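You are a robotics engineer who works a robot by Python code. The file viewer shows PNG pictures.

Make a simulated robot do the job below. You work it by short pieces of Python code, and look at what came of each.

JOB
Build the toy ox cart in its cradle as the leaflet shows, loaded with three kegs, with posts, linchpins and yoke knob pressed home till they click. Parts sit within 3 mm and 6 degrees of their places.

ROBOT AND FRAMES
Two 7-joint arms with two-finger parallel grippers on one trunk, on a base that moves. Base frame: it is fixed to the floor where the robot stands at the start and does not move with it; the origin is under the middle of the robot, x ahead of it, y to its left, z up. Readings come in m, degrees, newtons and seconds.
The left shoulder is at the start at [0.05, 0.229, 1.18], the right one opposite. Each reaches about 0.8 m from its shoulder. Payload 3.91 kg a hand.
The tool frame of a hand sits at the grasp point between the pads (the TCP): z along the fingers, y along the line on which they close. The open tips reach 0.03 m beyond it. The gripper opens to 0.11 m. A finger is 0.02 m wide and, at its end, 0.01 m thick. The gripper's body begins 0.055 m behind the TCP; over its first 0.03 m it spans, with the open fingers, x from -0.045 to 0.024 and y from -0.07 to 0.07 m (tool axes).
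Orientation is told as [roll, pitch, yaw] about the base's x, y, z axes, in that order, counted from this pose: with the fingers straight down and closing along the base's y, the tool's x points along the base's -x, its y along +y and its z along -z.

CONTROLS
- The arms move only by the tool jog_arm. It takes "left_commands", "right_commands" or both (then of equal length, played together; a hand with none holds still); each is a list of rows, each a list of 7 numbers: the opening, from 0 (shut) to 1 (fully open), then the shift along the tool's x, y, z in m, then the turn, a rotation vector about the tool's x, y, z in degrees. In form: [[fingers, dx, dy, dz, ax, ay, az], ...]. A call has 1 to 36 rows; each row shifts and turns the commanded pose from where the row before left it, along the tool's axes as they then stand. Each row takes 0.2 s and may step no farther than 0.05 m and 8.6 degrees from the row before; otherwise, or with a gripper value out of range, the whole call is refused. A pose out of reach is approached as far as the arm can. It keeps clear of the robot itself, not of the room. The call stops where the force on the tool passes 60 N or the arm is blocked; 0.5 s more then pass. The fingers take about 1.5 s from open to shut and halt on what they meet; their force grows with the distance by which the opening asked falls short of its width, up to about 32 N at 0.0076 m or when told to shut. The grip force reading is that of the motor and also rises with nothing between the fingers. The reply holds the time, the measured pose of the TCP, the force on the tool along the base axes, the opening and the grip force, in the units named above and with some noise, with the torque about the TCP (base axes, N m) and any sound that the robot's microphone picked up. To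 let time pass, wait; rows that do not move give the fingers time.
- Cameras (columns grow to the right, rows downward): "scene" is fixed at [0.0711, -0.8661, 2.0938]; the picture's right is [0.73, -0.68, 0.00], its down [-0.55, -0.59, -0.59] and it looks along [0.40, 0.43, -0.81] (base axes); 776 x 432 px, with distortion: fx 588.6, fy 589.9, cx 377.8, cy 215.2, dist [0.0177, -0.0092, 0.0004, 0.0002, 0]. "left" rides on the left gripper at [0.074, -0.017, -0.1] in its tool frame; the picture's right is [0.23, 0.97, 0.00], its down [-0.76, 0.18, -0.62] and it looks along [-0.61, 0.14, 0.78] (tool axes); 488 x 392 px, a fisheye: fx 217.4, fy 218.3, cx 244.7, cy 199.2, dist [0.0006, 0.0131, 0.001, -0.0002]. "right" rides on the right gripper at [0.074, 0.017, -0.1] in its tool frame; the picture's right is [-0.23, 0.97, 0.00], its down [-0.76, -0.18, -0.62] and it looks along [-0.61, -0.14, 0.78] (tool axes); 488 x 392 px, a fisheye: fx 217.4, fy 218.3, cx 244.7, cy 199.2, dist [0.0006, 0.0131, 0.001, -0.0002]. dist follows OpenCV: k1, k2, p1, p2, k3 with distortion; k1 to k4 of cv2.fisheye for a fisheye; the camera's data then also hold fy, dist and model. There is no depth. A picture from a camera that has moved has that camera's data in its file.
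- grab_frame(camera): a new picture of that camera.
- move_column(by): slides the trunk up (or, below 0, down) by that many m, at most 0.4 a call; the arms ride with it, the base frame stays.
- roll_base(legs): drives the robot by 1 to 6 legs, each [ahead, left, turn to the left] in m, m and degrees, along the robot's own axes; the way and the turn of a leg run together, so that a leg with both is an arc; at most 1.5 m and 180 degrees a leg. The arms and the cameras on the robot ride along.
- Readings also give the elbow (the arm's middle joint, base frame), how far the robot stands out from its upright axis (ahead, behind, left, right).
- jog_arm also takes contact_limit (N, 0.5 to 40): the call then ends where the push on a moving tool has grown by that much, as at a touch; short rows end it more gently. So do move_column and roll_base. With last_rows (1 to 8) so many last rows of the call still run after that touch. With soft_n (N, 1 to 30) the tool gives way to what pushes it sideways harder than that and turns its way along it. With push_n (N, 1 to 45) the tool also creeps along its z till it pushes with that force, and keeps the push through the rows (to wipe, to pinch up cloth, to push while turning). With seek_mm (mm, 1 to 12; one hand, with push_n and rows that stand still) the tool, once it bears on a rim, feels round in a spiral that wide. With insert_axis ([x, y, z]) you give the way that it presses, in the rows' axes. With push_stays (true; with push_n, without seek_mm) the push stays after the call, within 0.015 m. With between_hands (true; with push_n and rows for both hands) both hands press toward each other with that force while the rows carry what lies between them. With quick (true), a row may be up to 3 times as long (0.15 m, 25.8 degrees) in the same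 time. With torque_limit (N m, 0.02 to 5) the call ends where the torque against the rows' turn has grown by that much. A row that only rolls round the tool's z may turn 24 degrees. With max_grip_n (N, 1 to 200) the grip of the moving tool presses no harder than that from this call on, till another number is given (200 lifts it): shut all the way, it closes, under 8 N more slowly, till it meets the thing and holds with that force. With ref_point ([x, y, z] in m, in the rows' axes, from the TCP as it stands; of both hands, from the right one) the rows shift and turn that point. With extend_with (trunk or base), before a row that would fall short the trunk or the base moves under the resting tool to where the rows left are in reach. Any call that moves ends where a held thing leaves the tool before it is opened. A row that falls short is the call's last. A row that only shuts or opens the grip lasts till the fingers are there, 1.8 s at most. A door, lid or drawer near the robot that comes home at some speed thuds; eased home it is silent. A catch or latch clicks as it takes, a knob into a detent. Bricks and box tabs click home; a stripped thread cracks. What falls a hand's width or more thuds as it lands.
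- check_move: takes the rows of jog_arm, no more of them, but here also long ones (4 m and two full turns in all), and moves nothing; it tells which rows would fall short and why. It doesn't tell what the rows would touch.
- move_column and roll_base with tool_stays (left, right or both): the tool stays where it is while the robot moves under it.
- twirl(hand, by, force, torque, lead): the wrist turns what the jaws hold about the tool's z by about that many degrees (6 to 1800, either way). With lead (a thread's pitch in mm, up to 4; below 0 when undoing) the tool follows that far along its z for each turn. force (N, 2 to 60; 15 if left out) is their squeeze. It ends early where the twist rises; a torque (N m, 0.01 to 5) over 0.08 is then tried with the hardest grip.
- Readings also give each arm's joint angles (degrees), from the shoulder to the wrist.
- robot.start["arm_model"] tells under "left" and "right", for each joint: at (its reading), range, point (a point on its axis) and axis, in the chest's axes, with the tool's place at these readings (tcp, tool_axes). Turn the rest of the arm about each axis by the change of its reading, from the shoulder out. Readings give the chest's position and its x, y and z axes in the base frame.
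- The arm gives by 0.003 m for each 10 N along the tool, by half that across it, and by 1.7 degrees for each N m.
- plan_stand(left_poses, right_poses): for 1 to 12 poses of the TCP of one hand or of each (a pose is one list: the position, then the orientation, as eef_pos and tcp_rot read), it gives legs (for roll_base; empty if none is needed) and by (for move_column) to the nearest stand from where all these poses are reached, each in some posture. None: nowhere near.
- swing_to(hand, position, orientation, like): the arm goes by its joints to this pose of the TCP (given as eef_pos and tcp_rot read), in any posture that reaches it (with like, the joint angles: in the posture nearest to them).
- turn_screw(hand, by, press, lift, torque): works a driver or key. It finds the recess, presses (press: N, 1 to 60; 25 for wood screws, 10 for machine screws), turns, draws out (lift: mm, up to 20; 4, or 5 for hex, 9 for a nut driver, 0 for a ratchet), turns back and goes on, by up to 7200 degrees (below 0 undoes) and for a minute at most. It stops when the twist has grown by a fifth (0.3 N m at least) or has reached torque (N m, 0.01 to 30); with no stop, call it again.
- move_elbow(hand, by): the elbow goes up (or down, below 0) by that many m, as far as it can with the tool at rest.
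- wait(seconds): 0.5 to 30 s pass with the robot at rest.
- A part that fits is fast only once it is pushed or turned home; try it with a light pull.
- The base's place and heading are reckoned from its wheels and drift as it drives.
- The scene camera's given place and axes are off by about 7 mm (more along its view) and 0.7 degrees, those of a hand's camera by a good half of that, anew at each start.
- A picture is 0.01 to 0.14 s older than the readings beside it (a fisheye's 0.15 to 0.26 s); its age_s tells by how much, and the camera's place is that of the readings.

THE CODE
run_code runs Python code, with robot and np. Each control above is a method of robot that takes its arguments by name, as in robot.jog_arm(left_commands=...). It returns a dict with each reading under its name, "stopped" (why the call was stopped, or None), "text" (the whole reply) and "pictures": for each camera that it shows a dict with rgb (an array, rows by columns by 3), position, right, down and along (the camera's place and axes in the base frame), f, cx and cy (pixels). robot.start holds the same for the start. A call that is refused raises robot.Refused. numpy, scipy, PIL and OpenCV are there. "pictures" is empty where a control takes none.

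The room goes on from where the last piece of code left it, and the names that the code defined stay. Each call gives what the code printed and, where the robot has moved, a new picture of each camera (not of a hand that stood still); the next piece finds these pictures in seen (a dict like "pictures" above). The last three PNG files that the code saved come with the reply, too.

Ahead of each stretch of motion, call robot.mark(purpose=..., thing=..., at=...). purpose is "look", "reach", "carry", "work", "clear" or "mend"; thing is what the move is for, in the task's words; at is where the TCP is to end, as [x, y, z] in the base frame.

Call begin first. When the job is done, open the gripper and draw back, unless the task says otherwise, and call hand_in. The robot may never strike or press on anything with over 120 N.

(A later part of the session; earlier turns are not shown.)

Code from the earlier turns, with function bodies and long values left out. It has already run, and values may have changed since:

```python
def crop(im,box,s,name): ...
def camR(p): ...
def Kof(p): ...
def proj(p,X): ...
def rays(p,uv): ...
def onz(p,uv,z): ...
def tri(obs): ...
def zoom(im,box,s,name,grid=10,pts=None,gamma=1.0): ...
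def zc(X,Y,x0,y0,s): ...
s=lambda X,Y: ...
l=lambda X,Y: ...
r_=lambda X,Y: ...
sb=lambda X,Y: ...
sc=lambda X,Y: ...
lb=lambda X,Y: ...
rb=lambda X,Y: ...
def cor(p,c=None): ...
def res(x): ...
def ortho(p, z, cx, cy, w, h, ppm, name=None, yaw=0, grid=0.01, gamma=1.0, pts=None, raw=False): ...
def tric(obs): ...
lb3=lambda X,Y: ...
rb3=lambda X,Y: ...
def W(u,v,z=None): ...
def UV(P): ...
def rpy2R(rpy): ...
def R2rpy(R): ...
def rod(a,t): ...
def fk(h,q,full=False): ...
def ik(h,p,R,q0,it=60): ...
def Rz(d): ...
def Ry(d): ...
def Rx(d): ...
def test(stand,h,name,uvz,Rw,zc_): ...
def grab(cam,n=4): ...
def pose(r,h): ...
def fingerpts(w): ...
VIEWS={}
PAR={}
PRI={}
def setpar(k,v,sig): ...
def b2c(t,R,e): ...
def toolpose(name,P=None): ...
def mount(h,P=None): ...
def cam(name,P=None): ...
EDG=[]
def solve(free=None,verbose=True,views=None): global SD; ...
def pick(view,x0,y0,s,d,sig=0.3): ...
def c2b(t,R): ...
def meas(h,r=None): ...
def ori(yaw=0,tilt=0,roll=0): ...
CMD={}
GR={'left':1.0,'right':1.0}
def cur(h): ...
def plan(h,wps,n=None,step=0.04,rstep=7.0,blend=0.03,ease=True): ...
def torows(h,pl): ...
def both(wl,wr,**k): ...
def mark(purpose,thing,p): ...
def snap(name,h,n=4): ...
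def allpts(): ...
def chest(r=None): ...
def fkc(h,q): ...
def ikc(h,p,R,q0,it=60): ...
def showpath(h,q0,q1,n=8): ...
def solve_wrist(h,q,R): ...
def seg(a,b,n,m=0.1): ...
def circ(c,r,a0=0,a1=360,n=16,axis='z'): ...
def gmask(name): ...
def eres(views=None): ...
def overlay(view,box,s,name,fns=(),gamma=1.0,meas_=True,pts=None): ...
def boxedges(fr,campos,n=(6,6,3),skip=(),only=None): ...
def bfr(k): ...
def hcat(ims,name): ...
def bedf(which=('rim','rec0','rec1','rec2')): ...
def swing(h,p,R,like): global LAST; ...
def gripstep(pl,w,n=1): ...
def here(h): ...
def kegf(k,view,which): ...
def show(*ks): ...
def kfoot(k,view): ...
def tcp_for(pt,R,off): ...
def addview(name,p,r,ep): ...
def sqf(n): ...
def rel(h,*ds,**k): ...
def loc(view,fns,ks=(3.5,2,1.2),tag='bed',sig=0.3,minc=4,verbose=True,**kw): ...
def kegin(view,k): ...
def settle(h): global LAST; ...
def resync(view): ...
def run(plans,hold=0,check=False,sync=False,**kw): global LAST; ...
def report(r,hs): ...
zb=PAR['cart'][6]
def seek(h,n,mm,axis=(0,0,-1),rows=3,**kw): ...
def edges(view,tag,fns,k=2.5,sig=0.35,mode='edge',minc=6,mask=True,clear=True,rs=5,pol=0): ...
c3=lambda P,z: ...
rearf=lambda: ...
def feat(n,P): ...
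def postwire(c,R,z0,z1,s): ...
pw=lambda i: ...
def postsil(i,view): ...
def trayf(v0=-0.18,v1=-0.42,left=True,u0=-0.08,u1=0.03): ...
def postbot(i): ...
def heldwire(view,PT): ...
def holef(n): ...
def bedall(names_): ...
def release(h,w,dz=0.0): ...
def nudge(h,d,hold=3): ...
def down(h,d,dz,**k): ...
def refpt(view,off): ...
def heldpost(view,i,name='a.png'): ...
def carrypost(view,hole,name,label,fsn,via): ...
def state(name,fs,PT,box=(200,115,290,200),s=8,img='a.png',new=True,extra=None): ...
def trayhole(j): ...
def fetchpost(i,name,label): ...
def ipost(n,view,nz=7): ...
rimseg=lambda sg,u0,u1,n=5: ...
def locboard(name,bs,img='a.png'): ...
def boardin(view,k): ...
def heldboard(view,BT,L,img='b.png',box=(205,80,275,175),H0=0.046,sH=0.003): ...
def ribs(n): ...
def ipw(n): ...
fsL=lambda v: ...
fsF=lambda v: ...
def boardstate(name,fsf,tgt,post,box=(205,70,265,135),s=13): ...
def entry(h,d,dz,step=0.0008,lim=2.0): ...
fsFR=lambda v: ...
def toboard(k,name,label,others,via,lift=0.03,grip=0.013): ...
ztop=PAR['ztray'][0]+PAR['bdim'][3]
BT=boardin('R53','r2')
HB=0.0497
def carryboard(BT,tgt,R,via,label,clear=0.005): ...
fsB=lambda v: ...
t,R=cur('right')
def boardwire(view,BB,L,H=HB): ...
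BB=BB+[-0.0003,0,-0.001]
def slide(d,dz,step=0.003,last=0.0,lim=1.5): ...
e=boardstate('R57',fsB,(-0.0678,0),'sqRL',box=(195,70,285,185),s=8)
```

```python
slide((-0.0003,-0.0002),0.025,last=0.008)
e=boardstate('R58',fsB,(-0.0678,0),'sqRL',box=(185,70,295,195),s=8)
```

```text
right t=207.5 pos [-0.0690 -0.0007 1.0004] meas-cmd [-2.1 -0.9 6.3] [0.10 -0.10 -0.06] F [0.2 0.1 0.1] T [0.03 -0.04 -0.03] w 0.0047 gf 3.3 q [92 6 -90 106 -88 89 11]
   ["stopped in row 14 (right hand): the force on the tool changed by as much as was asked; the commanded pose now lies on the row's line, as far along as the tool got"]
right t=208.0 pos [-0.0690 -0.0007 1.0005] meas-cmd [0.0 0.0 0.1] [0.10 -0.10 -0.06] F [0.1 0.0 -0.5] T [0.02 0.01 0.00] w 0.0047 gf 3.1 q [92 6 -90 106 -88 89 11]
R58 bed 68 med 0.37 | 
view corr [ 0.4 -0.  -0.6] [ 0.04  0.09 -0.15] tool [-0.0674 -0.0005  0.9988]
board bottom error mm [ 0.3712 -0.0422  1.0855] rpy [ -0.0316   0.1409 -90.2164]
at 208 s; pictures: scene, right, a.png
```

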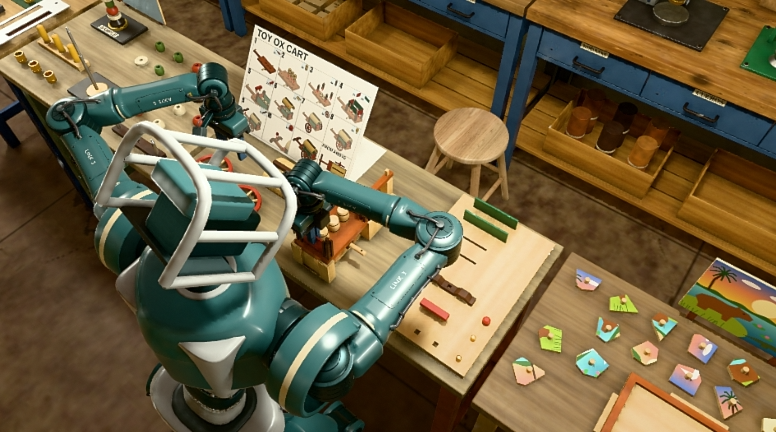

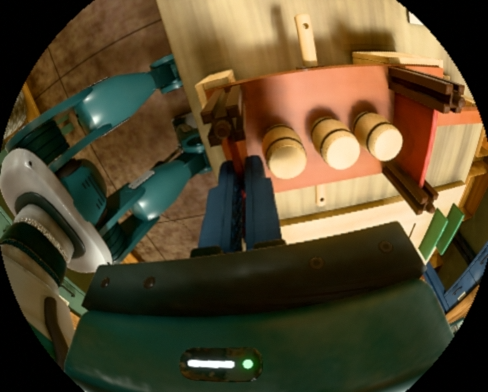

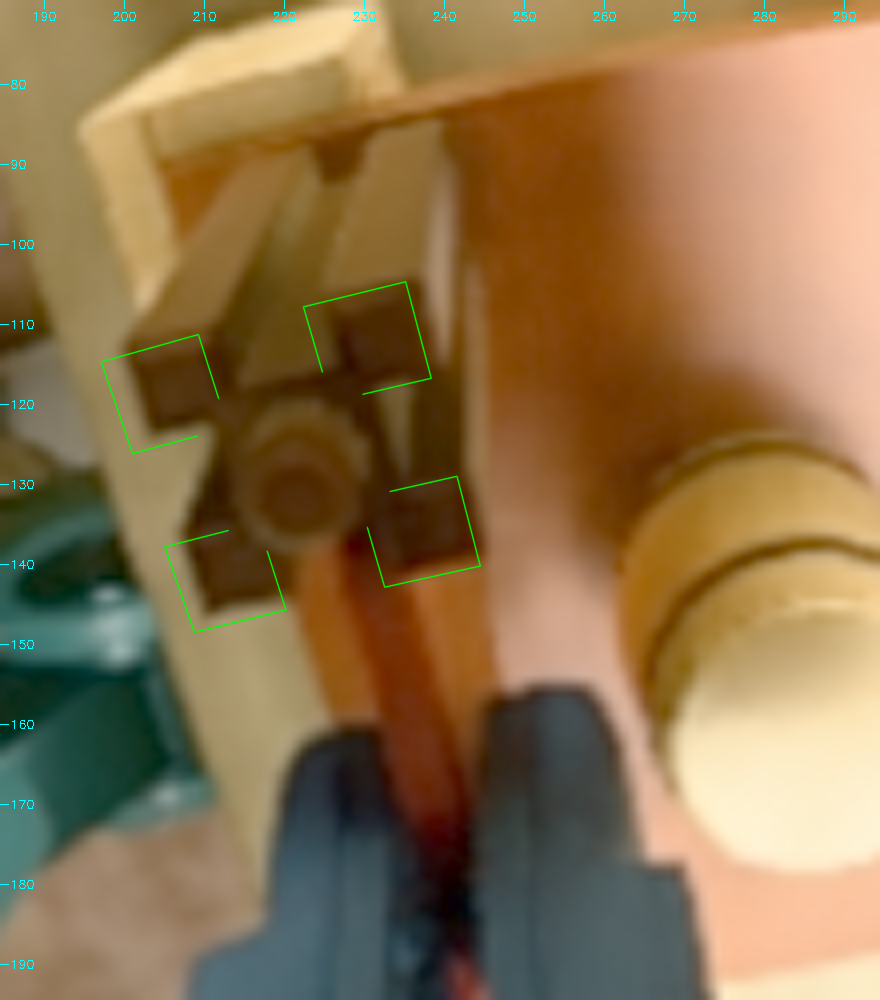

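```python
mark('clear','second red board',cur('right')[0]+[0,0,0.06])
release('right',0.009)
t0=cur('right')[0]
pl=plan('right',[(t0+[0,0,0.025],None,0.009),(t0+[0,0,0.075],None,0.02),((0.17,-0.25,1.05),ori(-90),0.024)],blend=0.025)
c=run({'right':pl},check=True); assert 'every row' in c['text']
mark('reach','first green board',(0.2634,-0.275,0.917)); run({'right':pl},max_grip_n=200)
r=robot.roll_base(legs=[[0,0,20]],tool_stays='right'); LAST=r; print(r['text'])
```

```text
right t=208.6 pos [-0.0693 -0.0010 1.0006] meas-cmd [-1.9 -0.6 1.8] [-0.20 -0.00 0.04] F [0.1 -0.2 0.1] T [0.00 0.00 0.04] w 0.0093 gf 0.1 q [92 6 -90 106 -88 89 11]
13 rows: every row is in reach
right t=211.6 pos [0.1697 -0.2510 1.0540] meas-cmd [-0.3 -1.0 4.0] [-0.40 0.00 -0.06] F [0.0 0.1 0.5] T [-0.02 0.00 0.00] w 0.0232 gf 0.0 q [94 31 -86 71 -89 98 -49]
time: 214.9
left_eef_pos: [0.327, 0.1585, 1.074]
left_tcp_rot: [0.0, -0.1, 29.4]
left_ft_force: [0.2, -0.3, 0.5]
left_ft_torque: [0.02, -0.02, 0.0]
left_gripper_width: 0.0498
left_finger_force: 0.2
left_joint angles: [114.4, 75.7, -100.7, 117.5, -78.7, 98.6, -138.6]
left_elbow: [0.0313, 0.2005, 1.2138]
right_eef_pos: [0.7648, -0.4154, 1.0542]
right_tcp_rot: [-0.1, -0.3, -80.7]
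right_ft_force: [0.4, -0.2, -1.0]
right_ft_torque: [0.02, 0.01, 0.02]
right_gripper_width: 0.0232
right_finger_force: 0.0
right_joint angles: [96.5, 65.5, -86.6, 94.6, -86.6, 99.3, -39.7]
right_elbow: [0.5963, -0.6601, 1.1956]
trunk travel left (down, up): [-0.397, 0.106]
robot x, y, heading: [0.1734, -0.3217, 30.3]
stands out: [0.529, 0.295, 0.589, 0.564]
chest position: [0.177, -0.3231, 1.1774]
chest axes: [[0.8651, 0.5016, 0.0001], [-0.5016, 0.8651, 0.0], [-0.0001, 0.0, 1.0]]
at 215 s; pictures: scene, right, left
```

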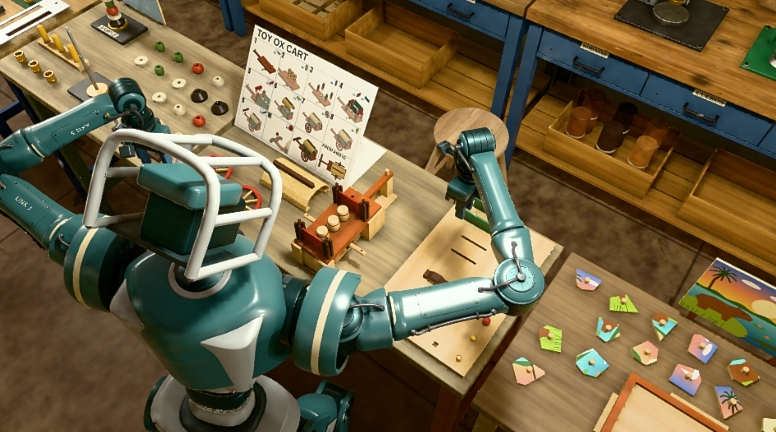

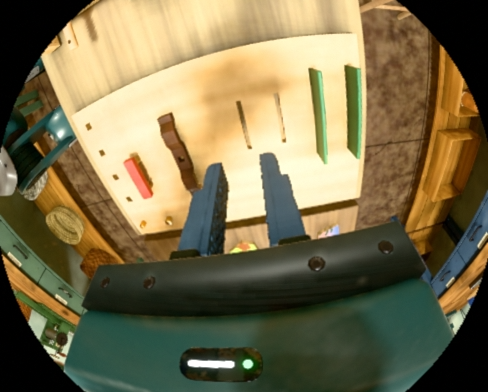

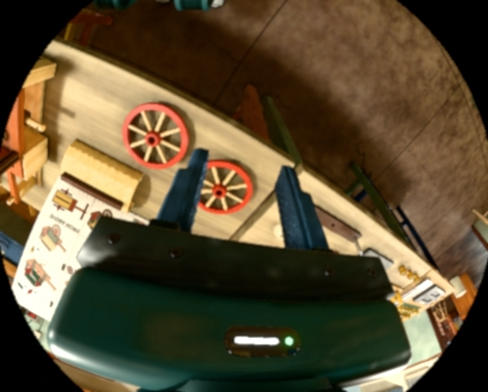

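```python
setpar('ep2',PAR['ep1'],[0.004,0.004,0.008]); EP=2
snap('R59','right'); snap('L10','left')
def setcmd(h,view): CMD[h]=(VIEWS[view]['t'].copy(),VIEWS[view]['R'].copy())
for k in (3,1.5):
    edges('R59','boards',sum([boxedges(bfr(b),cam('R59')['position'],(2,9,4),only='sil') for b in ('g1','g2')],[])+sum([trayhole(j) for j in range(4)],[])+trayf(-0.18,-0.38,True,-0.08,0.33),k=k,sig=0.4,minc=10)
    solve(free=['view_R59','ep2'],views=['R59'],verbose=False)
eres(['R59']); show('ep1','ep2','view_R59')
setcmd('right','R59'); setcmd('left','L10'); print(cur('right')[0],R2rpy(cur('right')[1]),cur('left')[0],R2rpy(cur('left')[1]))
overlay('R59',(60,10,400,240),4,'b.png',[],pts=allpts())
def toboard(k,name,label,others,ways,grip=0.013):
    g=np.r_[PAR['bd_'+k][:2],ztop-grip+0.027]
    pl=plan('right',ways+[(g+[0,0,0.06],ori(-90),0.024),(g,ori(-90),0.024)],blend=0.03)
    c=run({'right':pl},check=True); assert 'every row' in c['text']
    mark('reach',label,g); run({'right':pl},hold=3,max_grip_n=200)
    snap(name,'right'); locboard(name,[k]+others)
    e=toolpose(name)[0]-g; print('error mm',np.round(e*1000,1),'rpy',R2rpy(toolpose(name)[1]))
    return e
e=toboard('g1','R60','first green board',['g2'],[])
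```

```text
R59 boards 127 med 0.17 | 
ep1 [ 0.5563 -0.1955  0.1651] sd 
ep2 [ 0.558  -0.1948  0.1632] sd [1.1 1.1 1.8]
view_R59 [-0.0001 -0.     -0.0014  0.0014 -0.0013  0.0002] sd [1.  1.  0.2 1.4 1.2 1.7]
[ 0.1689 -0.2507  1.0537] [ -0.0235  -0.2834 -90.0887] [-0.1706  0.3859  1.0734] [ 0.0097 -0.1192 20.0536]
7 rows: every row is in reach
right t=217.0 pos [0.2609 -0.2753 0.9151] meas-cmd [-2.5 -0.1 -2.2] [0.10 0.10 -0.05] F [-0.4 -0.0 -0.1] T [-0.05 -0.01 0.05] w 0.0232 gf 0.1 q [82 54 -90 65 -92 82 -58]
R60 boards 42 med 0.43 | 
view_R60 [-0.0007 -0.0015  0.0015 -0.0018 -0.0009  0.0009] sd [0.1 0.1 0.2 1.7 1.6 1.3]
error mm [-2.5 -1.  -0.8] rpy [  0.0258  -0.0142 -90.0139]
at 217 s; pictures: scene, right, b.png, a.png
```

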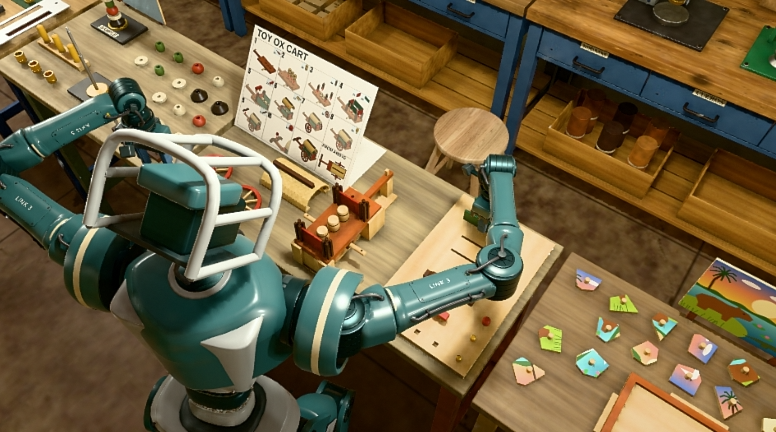

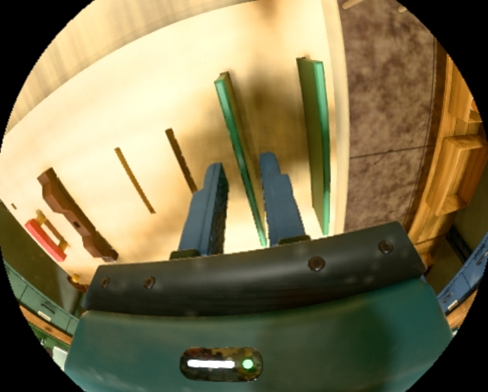

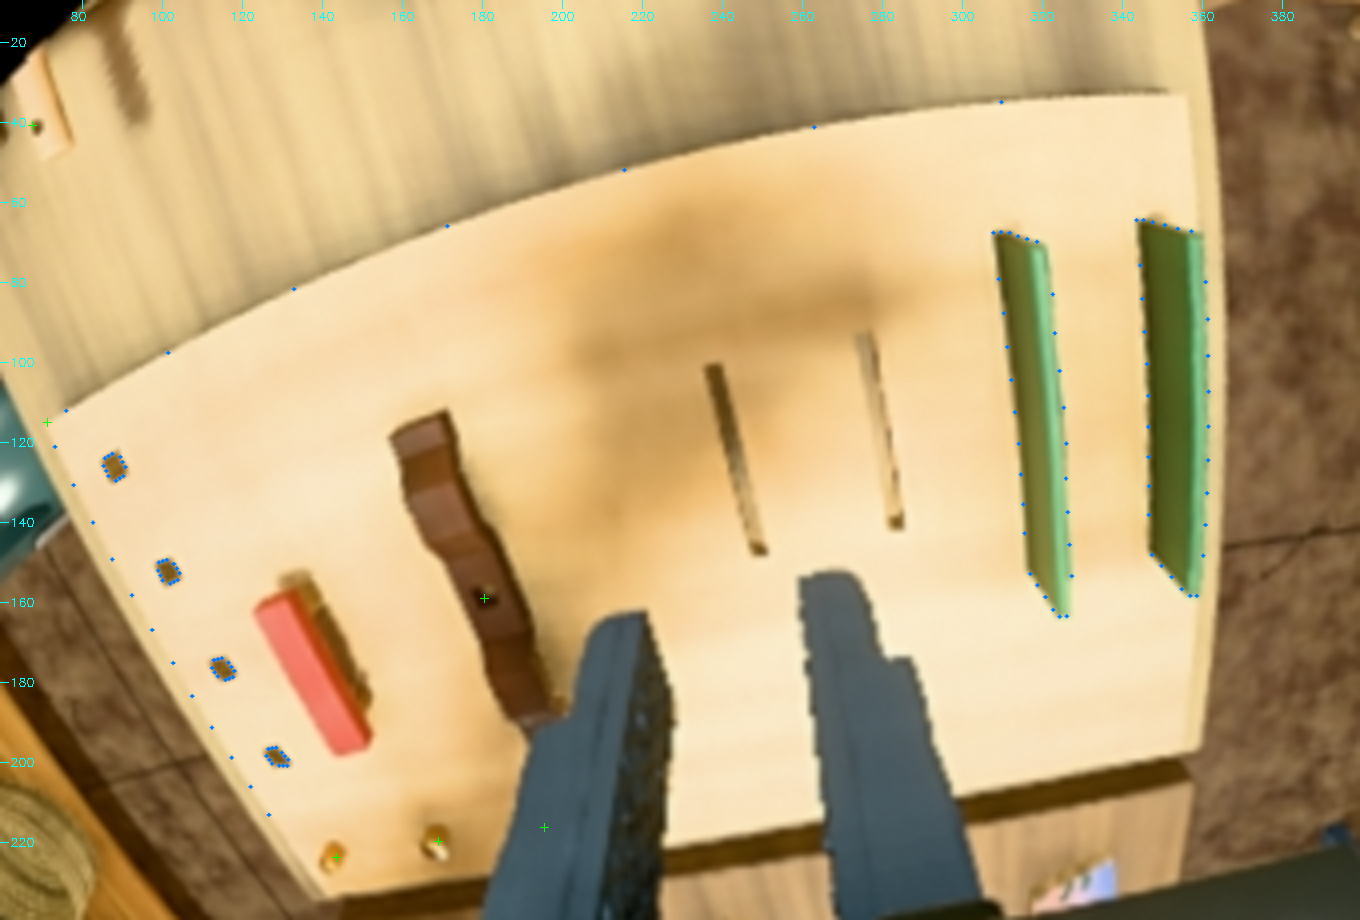

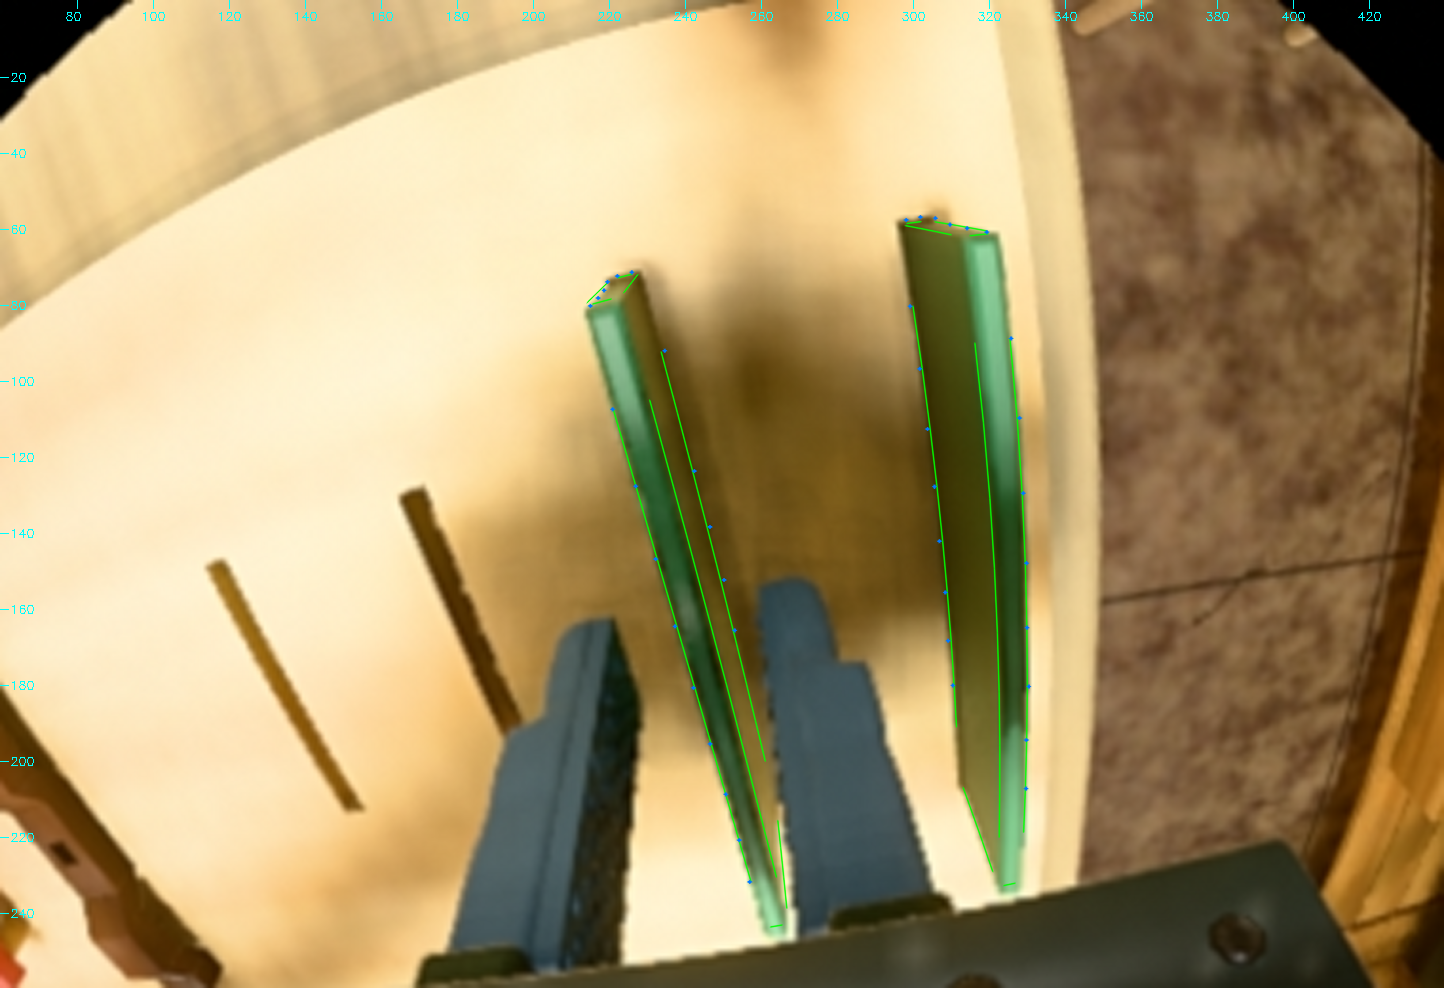

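```python
S=grab('scene'); zoom(S,(0,0,776,432),2,'a.png',50)
Rr=grab('right'); zoom(Rr,(0,0,488,392),2.5,'b.png',50)
print(cur('right'), toolpose('R60'), ztop)
print(list(VIEWS.keys()))
```

```text
(array([ 0.2634, -0.2752,  0.9173]), array([[ 0.,  1.,  0.],
       [ 1., -0.,  0.],
       [ 0.,  0., -1.]])) (array([ 0.261 , -0.2762,  0.9165]), array([[ 0.0002,  1.    ,  0.0005],
       [ 1.    , -0.0002, -0.0002],
       [-0.0002,  0.0005, -1.    ]])) 0.9032724862839272
['S0', 'L0', 'R0', 'S1', 'L1', 'R1', 'R2', 'L2', 'R3', 'R4', 'R5', 'R6', 'R7', 'R8', 'R9', 'R10', 'S2', 'R11', 'R12', 'R13', 'R14', 'R15', 'S3', 'R16', 'R17', 'R18', 'S4', 'R19', 'R20', 'R21', 'R22', 'R23', 'R24', 'R25', 'R26', 'R27', 'R28', 'R29', 'R30', 'R31', 'R32', 'R33', 'R34', 'R35', 'R36', 'R37', 'R38', 'R39', 'R40', 'S5', 'L3', 'L4', 'L5', 'L6', 'L7', 'L8', 'L9', 'R41', 'R42', 'R43', 'R44', 'R45', 'R46', 'R47', 'R48', 'R49', 'R50', 'R51', 'R52', 'R53', 'R54', 'R55', 'R56', 'R57', 'R58', 'R59', 'L10', 'R60']
at 217 s; pictures: a.png, b.png
```

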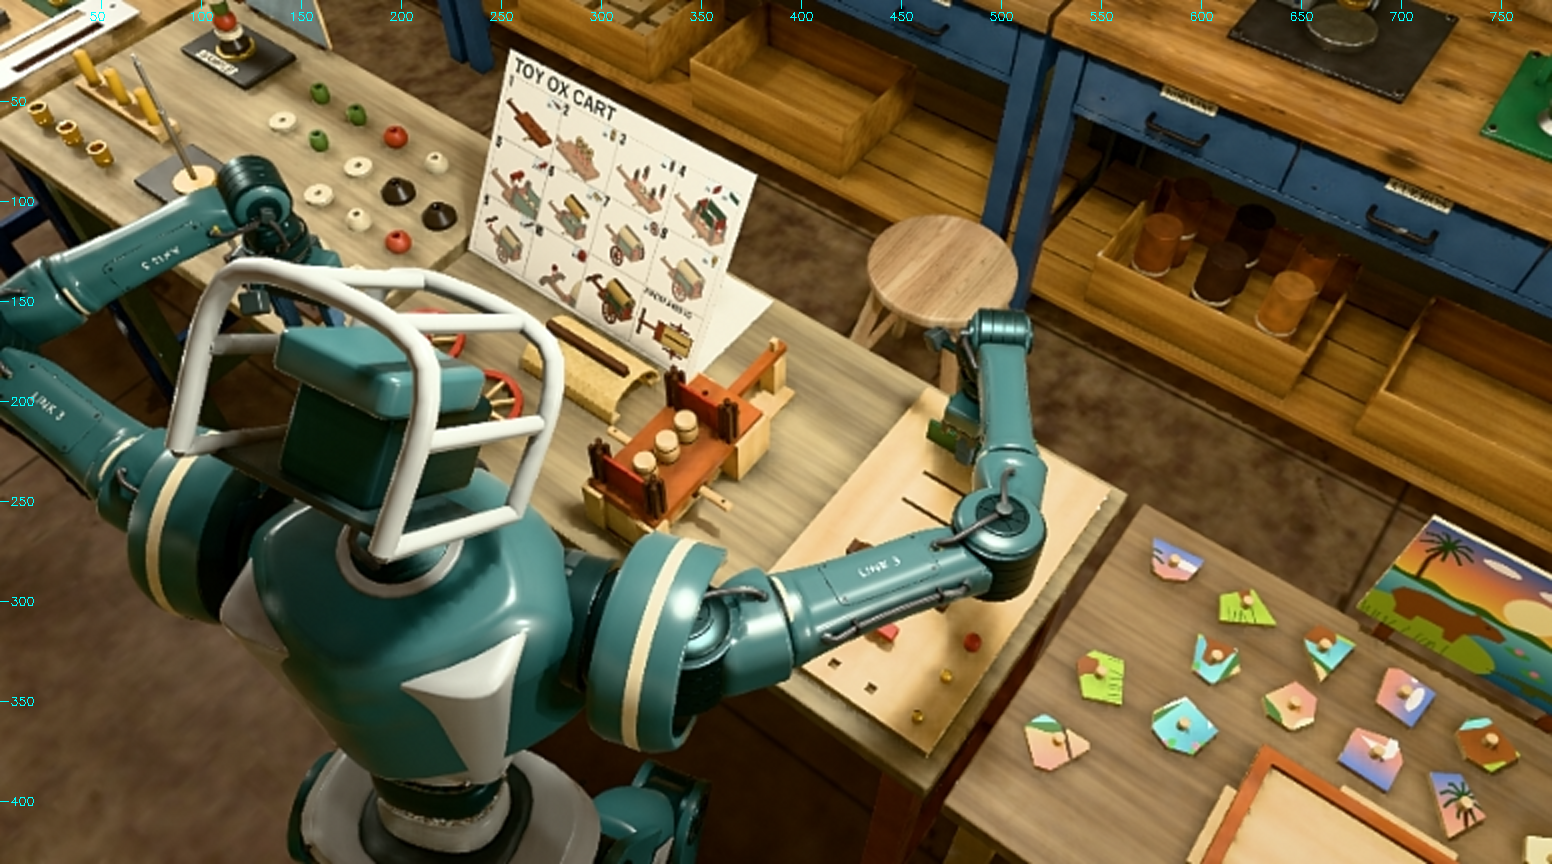

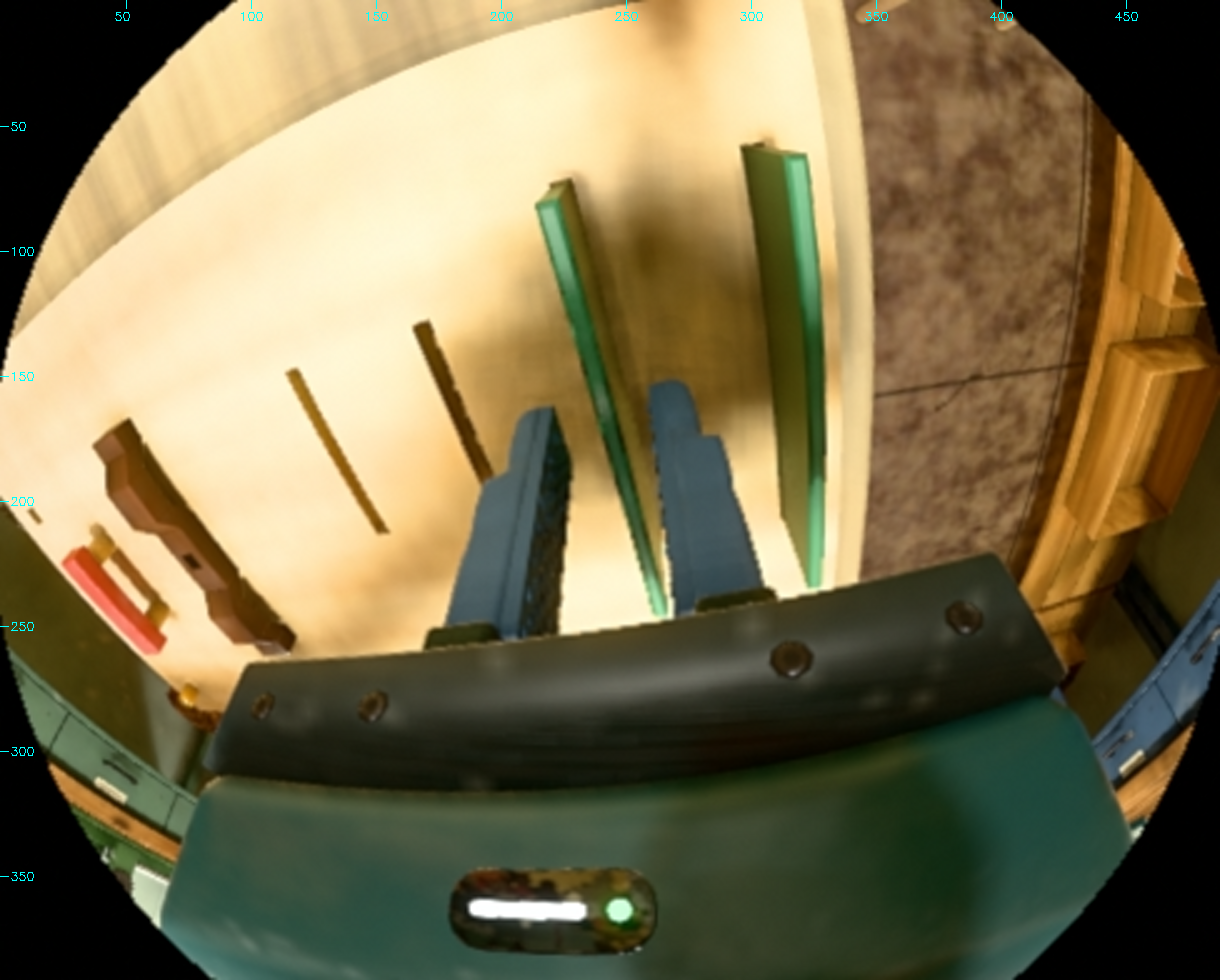

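```python
resync('R60'); t,R=cur('right'); t=t-e*[0.9,0.9,0]
mark('reach','green board',t)
run({'right':[(t,R,GR['right'])]*2+[(t,R,0.0)]},hold=2,max_grip_n=20)
snap('R61','right'); locboard('R61',['g2'])
BT=boardin('R61','g1'); print(R2rpy(toolpose('R61')[1]))
```

```text
right t=219.1 pos [0.2634 -0.2736 0.9175] meas-cmd [0.2 1.7 1.0] [0.10 0.10 -0.05] F [0.1 -0.1 0.2] T [-0.01 0.02 -0.01] w 0.004 gf 19.9 q [82 54 -90 64 -92 82 -58]
R61 boards 25 med 0.35 | 
view_R61 [-0.0005 -0.001  -0.0001 -0.0006 -0.0017 -0.0014] sd [0.2 0.2 0.6 1.7 1.7 1.4]
board top centre in tool [-0.0013 -0.0002  0.0133]
[  0.097    0.1186 -90.1429]
at 219 s; pictures: scene, right, a.png
```

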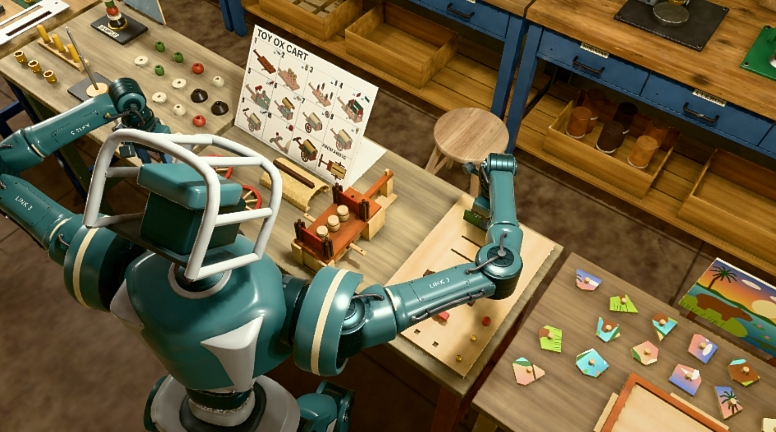

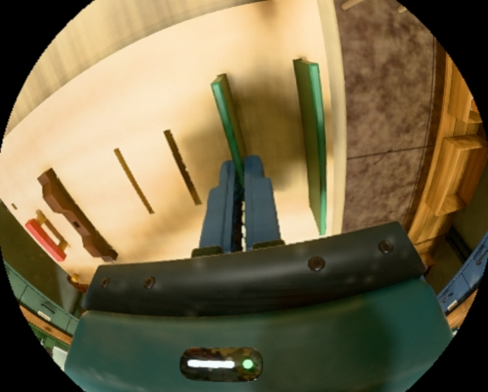

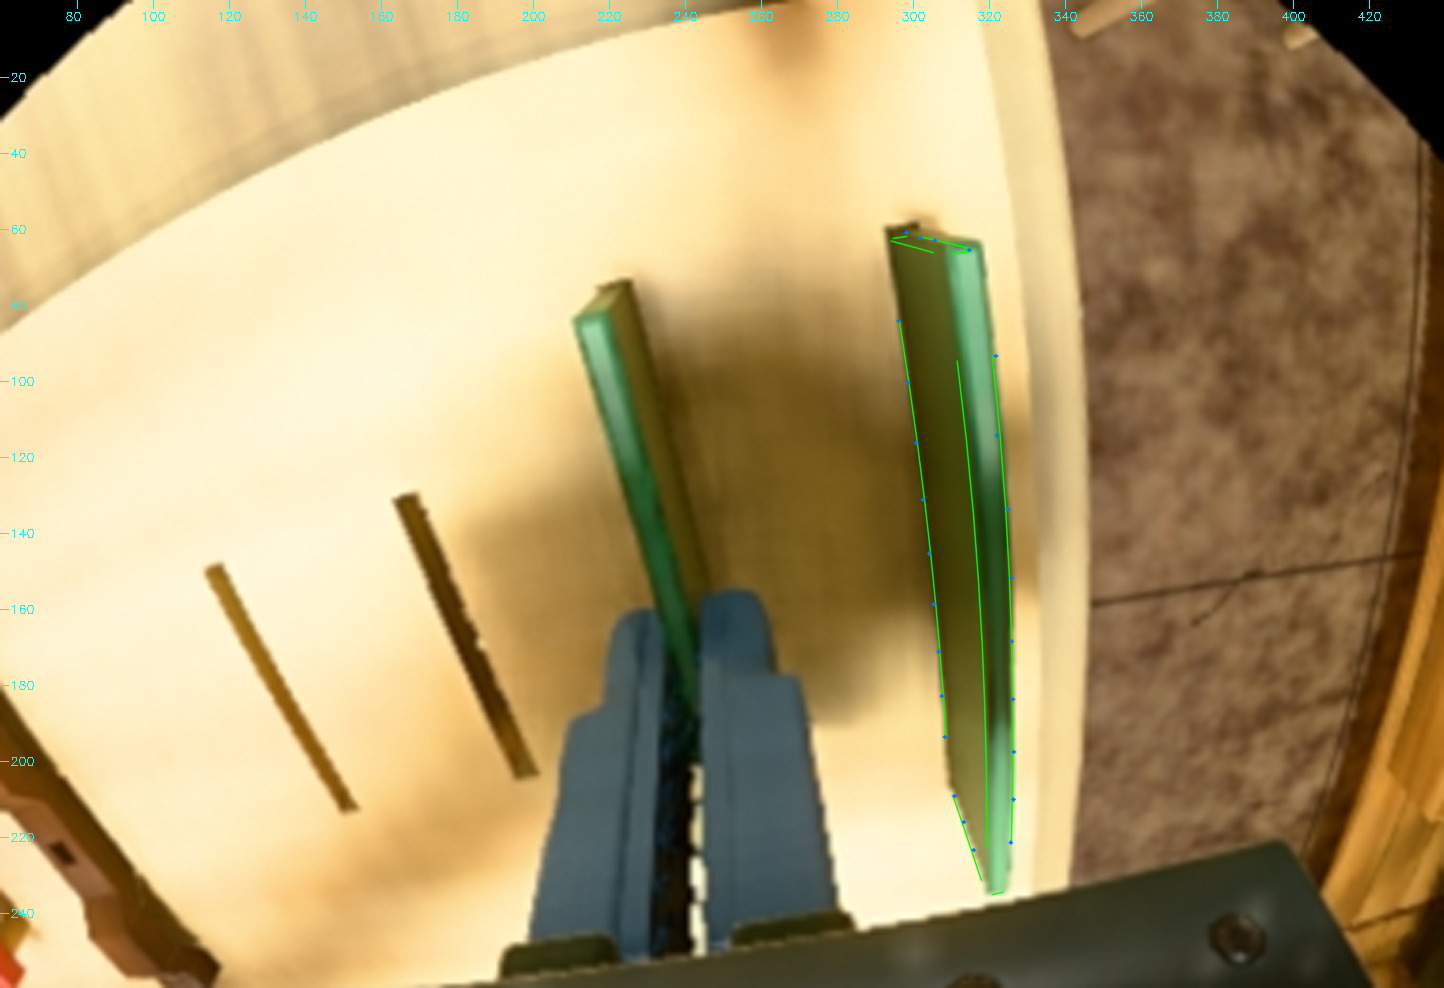

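```python
show('bdim','bd_g1','bd_g2','bd_r1','bd_r2','ztray')
def wirebox(c,R,hs):
    out=[]
    for ax in range(3):
        o=[i for i in range(3) if i!=ax]
        for s1 in (-1,1):
            for s2 in (-1,1):
                a=np.zeros(3); a[o[0]]=s1*hs[o[0]]; a[o[1]]=s2*hs[o[1]]; b=a.copy(); a[ax]=-hs[ax]; b[ax]=hs[ax]
                out.append(c+seg(a,b,8,0)@R.T)
    return out
a=overlay('R61',(200,60,250,110),14,None,wirebox(*bfr('g1')(PAR)),meas_=False)
b=overlay('R61',(280,45,330,95),14,None,wirebox(*bfr('g2')(PAR)),meas_=False)
hcat([a,b],'a.png')
a=overlay('R60',(235,205,285,255),14,None,wirebox(*bfr('g1')(PAR)),meas_=False)
b=overlay('R60',(295,195,345,245),14,None,wirebox(*bfr('g2')(PAR)),meas_=False)
hcat([a,b],'b.png')
for v in VIEWS:
    if any(e_[0]==v and e_[5]=='boards' for e_ in EDG): print(v,np.round(toolpose(v)[0],3),end='; ')
```

```text
bdim [0.0698 0.1228 0.0051 0.036 ] sd 
bd_g1 [ 0.2634 -0.2752  0.0042] sd 
bd_g2 [ 0.3132 -0.2755  0.0041] sd 
bd_r1 [ 0.1646 -0.2754 -0.0048] sd 
bd_r2 [ 0.2139 -0.2753 -0.0009] sd 
ztray [0.8672] sd 
Traceback (most recent call last):
  File "code99", line 18, in <module>
    if any(e_[0]==v and e_[5]=='boards' for e_ in EDG): print(v,np.round(toolpose(v)[0],3),end='; ')
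                                                                         ~~~~~~~~^^^
  File "code12", line 32, in toolpose
    t,R=b2c(v['t'],v['R'],P['ep%d'%v['ep']]); return t+d[:3],Rot.from_rotvec(d[3:]).as_matrix()@R
            ~^^^^^
KeyError: 't'
at 219 s; pictures: a.png, b.png
```

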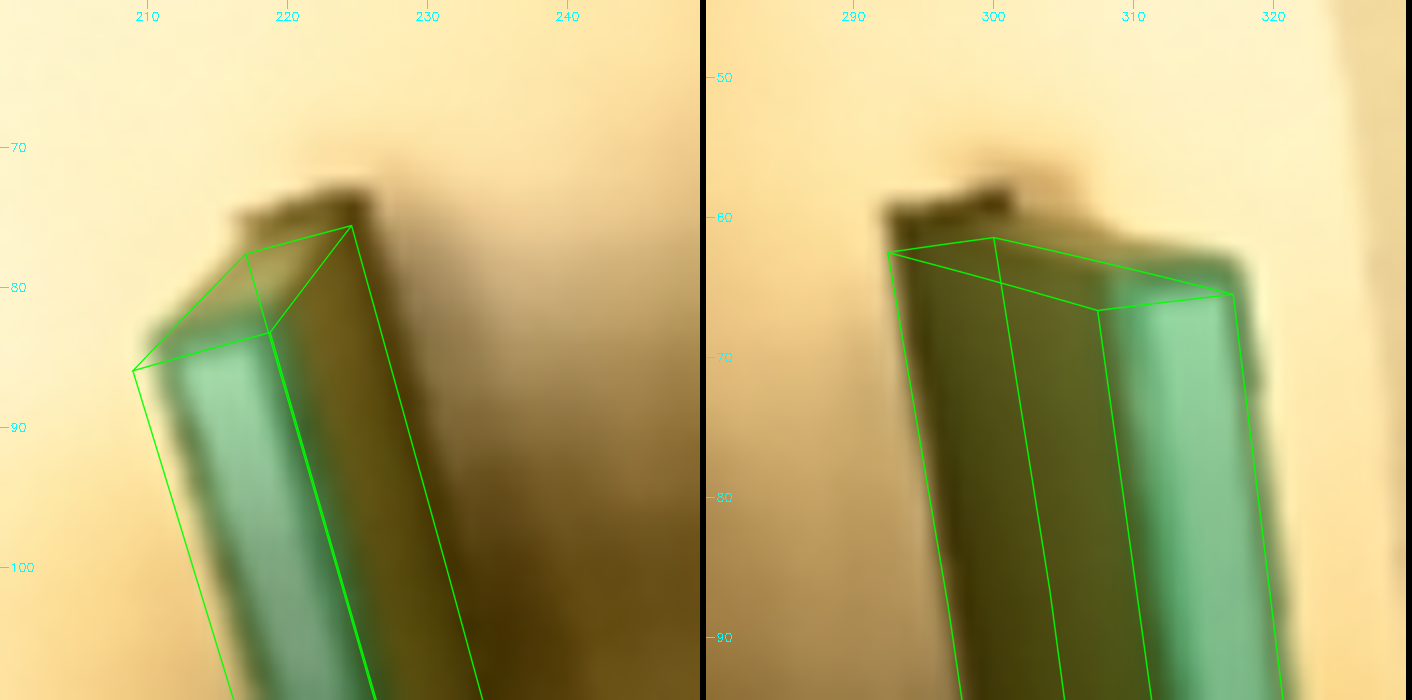

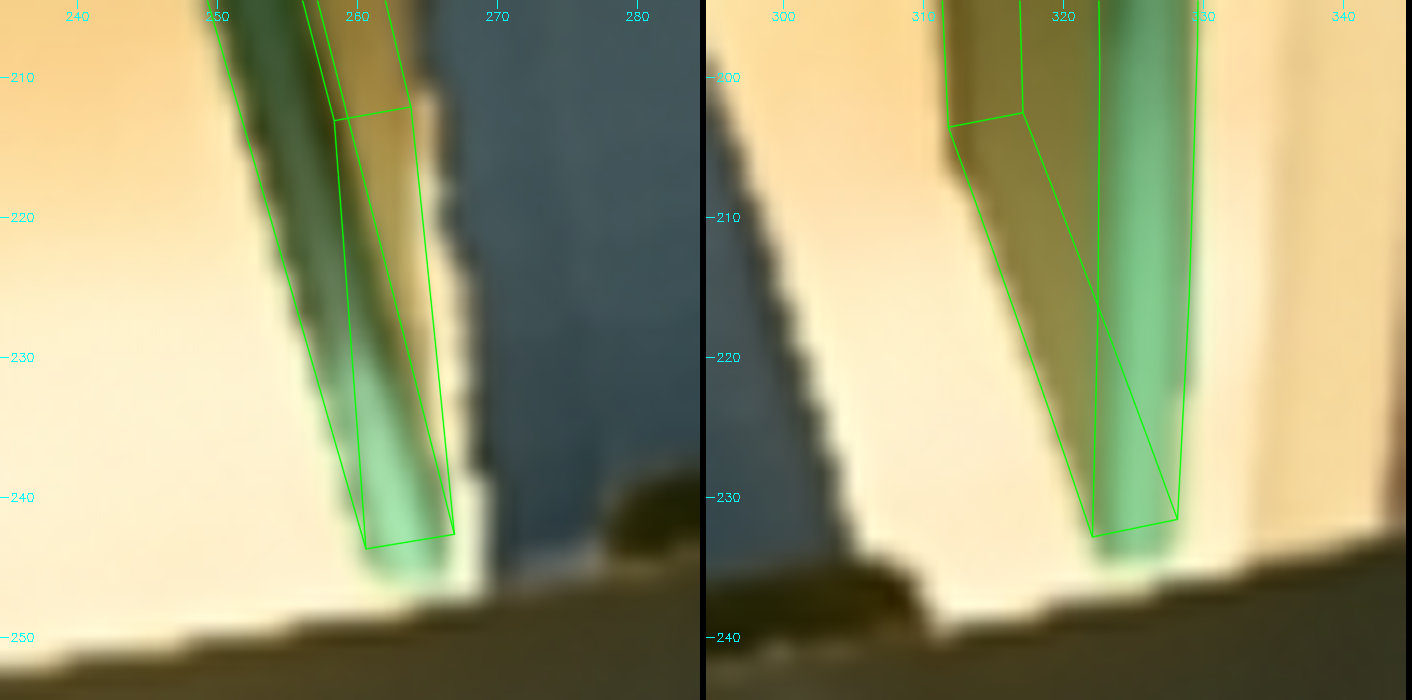

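```python
print(PRI['bdim'],PRI['bd_g1'],PRI['view_R60'])
old={k:PAR[k].copy() for k in ('bdim','bd_g1','bd_g2','view_R60','view_R61')}
setpar('bdim',[0.0698,0.1255,0.0051,0.036],[1e-5,0.003,0.0002,0.001])
setpar('bd_g1',PAR['bd_g1'],[0.0005,0.001,0.005]); setpar('bd_g2',PAR['bd_g2'],[0.0005,0.001,0.005])
for kk in (2.5,1.5,1.2):
    edges('R60','boards',sum([boxedges(bfr(b),cam('R60')['position'],(4,9,5),only='sil') for b in ('g1','g2')],[]),k=kk,sig=0.4,minc=10,mask=False if False else True)
    edges('R61','boards',sum([boxedges(bfr(b),cam('R61')['position'],(4,9,5),only='sil') for b in ('g2',)],[]),k=kk,sig=0.4,minc=10)
    solve(free=['bdim','bd_g1','bd_g2','view_R60','view_R61'],views=['R60','R61'],verbose=kk==1.2)
eres(['R60','R61'])
a=overlay('R60',(205,60,255,110),14,None,wirebox(*bfr('g1')(PAR)))
b=overlay('R60',(285,45,335,95),14,None,wirebox(*bfr('g2')(PAR)))
hcat([a,b],'a.png')
a=overlay('R60',(235,205,285,255),14,None,wirebox(*bfr('g1')(PAR)))
b=overlay('R60',(295,195,345,245),14,None,wirebox(*bfr('g2')(PAR)))
hcat([a,b],'b.png')
```

```text
(array([0.072, 0.125, 0.005, 0.036]), array([0.01, 0.01, 0.01, 0.01])) (array([ 0.266, -0.275,  0.   ]), array([0.01, 0.01, 0.03])) (array([0., 0., 0., 0., 0., 0.]), array([0.001 , 0.001 , 0.001 , 0.0017, 0.0017, 0.0017]))
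cost 30.2 n 97
bdim [0.0698 0.1233 0.0051 0.0377] sd [0.  1.1 0.1 0.5]
bd_g1 [ 0.2641 -0.2744  0.0015] sd [0.4 0.6 2.5]
bd_g2 [ 0.3128 -0.2743  0.0033] sd [0.4 0.6 1.9]
view_R60 [-0.4 -0.7  0.5] [-0.07  0.03  0.03] sd [0.3 0.6 0.8]
view_R61 [-0.9 -1.4  0.9] [-0.1  -0.01 -0.02] sd [0.4 0.6 0.8]
R60 boards 44 med 0.18 | R61 boards 31 med 0.28 |
at 219 s; pictures: a.png, b.png
```

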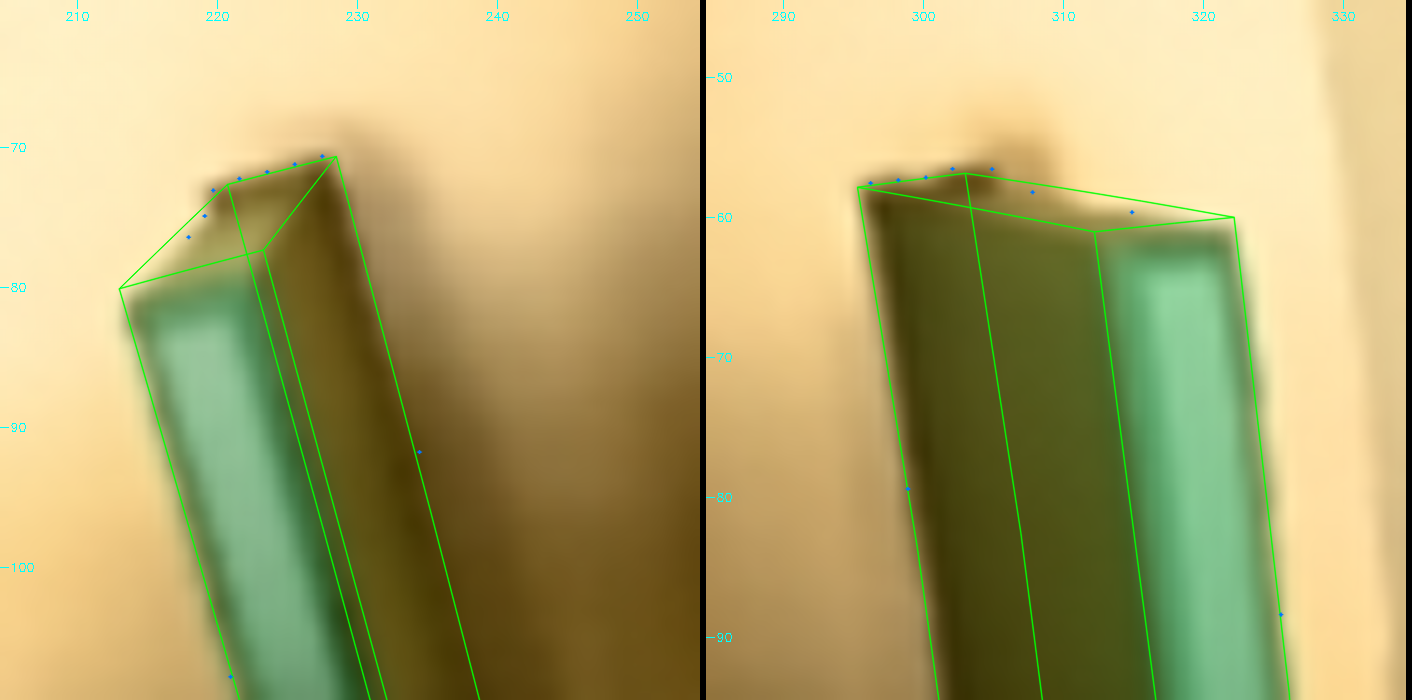

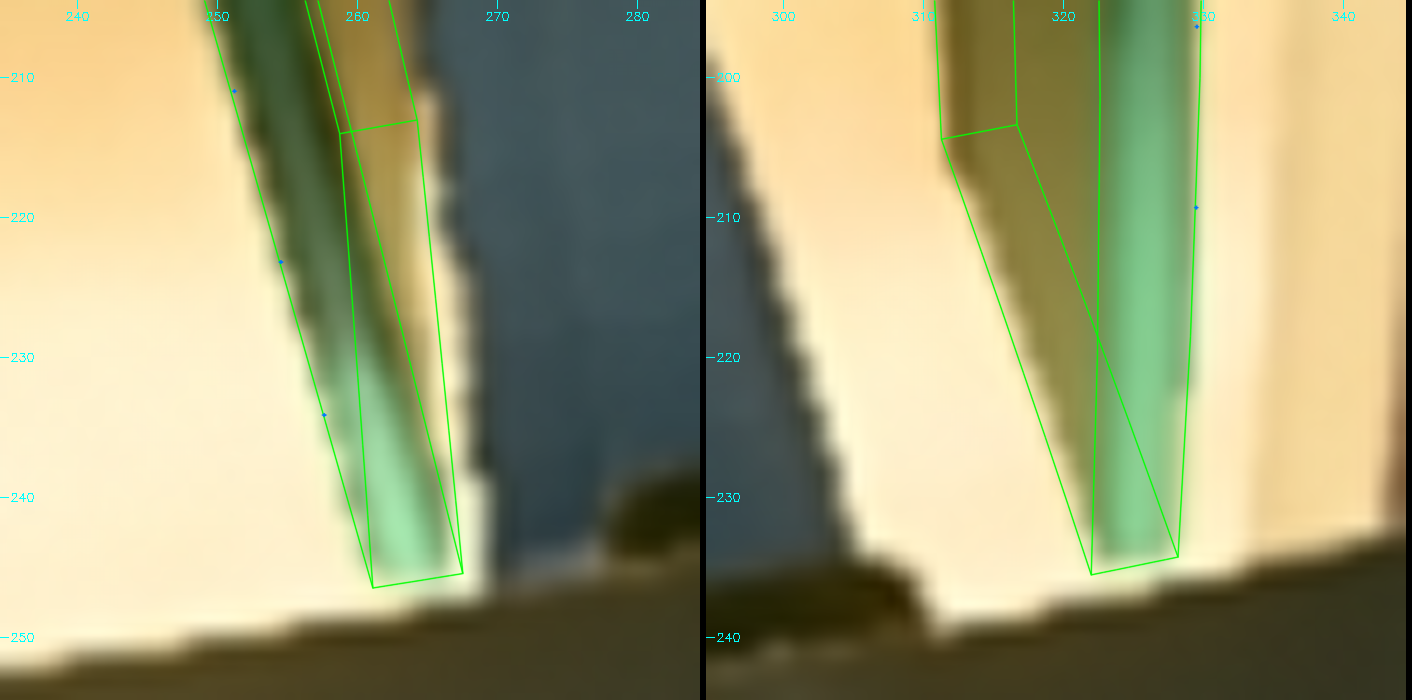

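```python
for k,v in old.items(): PAR[k]=v.copy()
c=cam('R60')
for z in (0.9025,0.9032,0.904,0.905):
    A=onz(c,[(218.07,80.07),(263.2,245.8),(317.6,61.2),(325.1,234.6)],z)
    print(z,'L',np.linalg.norm(A[0]-A[1]).round(4),np.linalg.norm(A[2]-A[3]).round(4),'ctr',(A[0]+A[1])/2,(A[2]+A[3])/2,'tool',toolpose('R60')[0])
c=cam('R61'); t,R=toolpose('R61')
for z in (0.9025,0.9032,0.904,0.905):
    A=onz(c,[zc(212,313,200,60,14),zc(1172-706,258,280,45,14)],z); print(z,A, R.T@(A[0]-t))
```

```text
0.9025 L 0.1261 0.1266 ctr [ 0.2628 -0.2776  0.9025] [ 0.3136 -0.2775  0.9025] tool [ 0.261  -0.2762  0.9165]
0.9032 L 0.1253 0.1258 ctr [ 0.2629 -0.2771  0.9032] [ 0.3134 -0.277   0.9032] tool [ 0.261  -0.2762  0.9165]
0.904 L 0.1244 0.1249 ctr [ 0.263  -0.2766  0.904 ] [ 0.3131 -0.2765  0.904 ] tool [ 0.261  -0.2762  0.9165]
0.905 L 0.1233 0.1237 ctr [ 0.2631 -0.2759  0.905 ] [ 0.3128 -0.2758  0.905 ] tool [ 0.261  -0.2762  0.9165]
0.9025 [[ 0.2638 -0.2126  0.9025]
 [ 0.3136 -0.2126  0.9025]] [0.0612 0.0001 0.0142]
0.9032 [[ 0.2639 -0.2126  0.9032]
 [ 0.3134 -0.2125  0.9032]] [0.0613 0.0002 0.0135]
0.904 [[ 0.264  -0.2125  0.904 ]
 [ 0.3132 -0.2125  0.904 ]] [0.0614 0.0003 0.0127]
0.905 [[ 0.2642 -0.2124  0.905 ]
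 [ 0.3129 -0.2124  0.905 ]] [0.0615 0.0004 0.0117]
at 219 s; pictures: none, as the robot has not moved
```

```python
setpar('bdim',[0.0698,0.125,0.0051,0.036],[1e-5,0.001,0.0002,0.001])
setpar('bd_g2',[0.3133,-0.2758,0.003],[0.0005,0.001,0.005])
BT=np.array([-0.0012,0,0.0132]); BB=np.array([BT[0],0,BT[2]+HB])
resync('R61')
carryboard(BT,(0,0.0409),ori(0),((0.16,-0.15,1.10),ori(-50)),'green board',clear=0.014)
snap('R62','right')
zoom(VIEWS['R62']['p'],(100,0,400,260),4.5,'a.png',20,gamma=0.7);
```

```text
19 rows: every row is in reach
right t=223.8 pos [-0.0009 0.0399 1.0794] meas-cmd [0.3 -1.0 2.7] [-0.20 -0.00 0.15] F [-0.3 0.2 -0.3] T [-0.01 0.02 0.00] w 0.004 gf 19.4 q [98 23 -83 103 -80 99 -79]
at 224 s; pictures: scene, right, a.png
```

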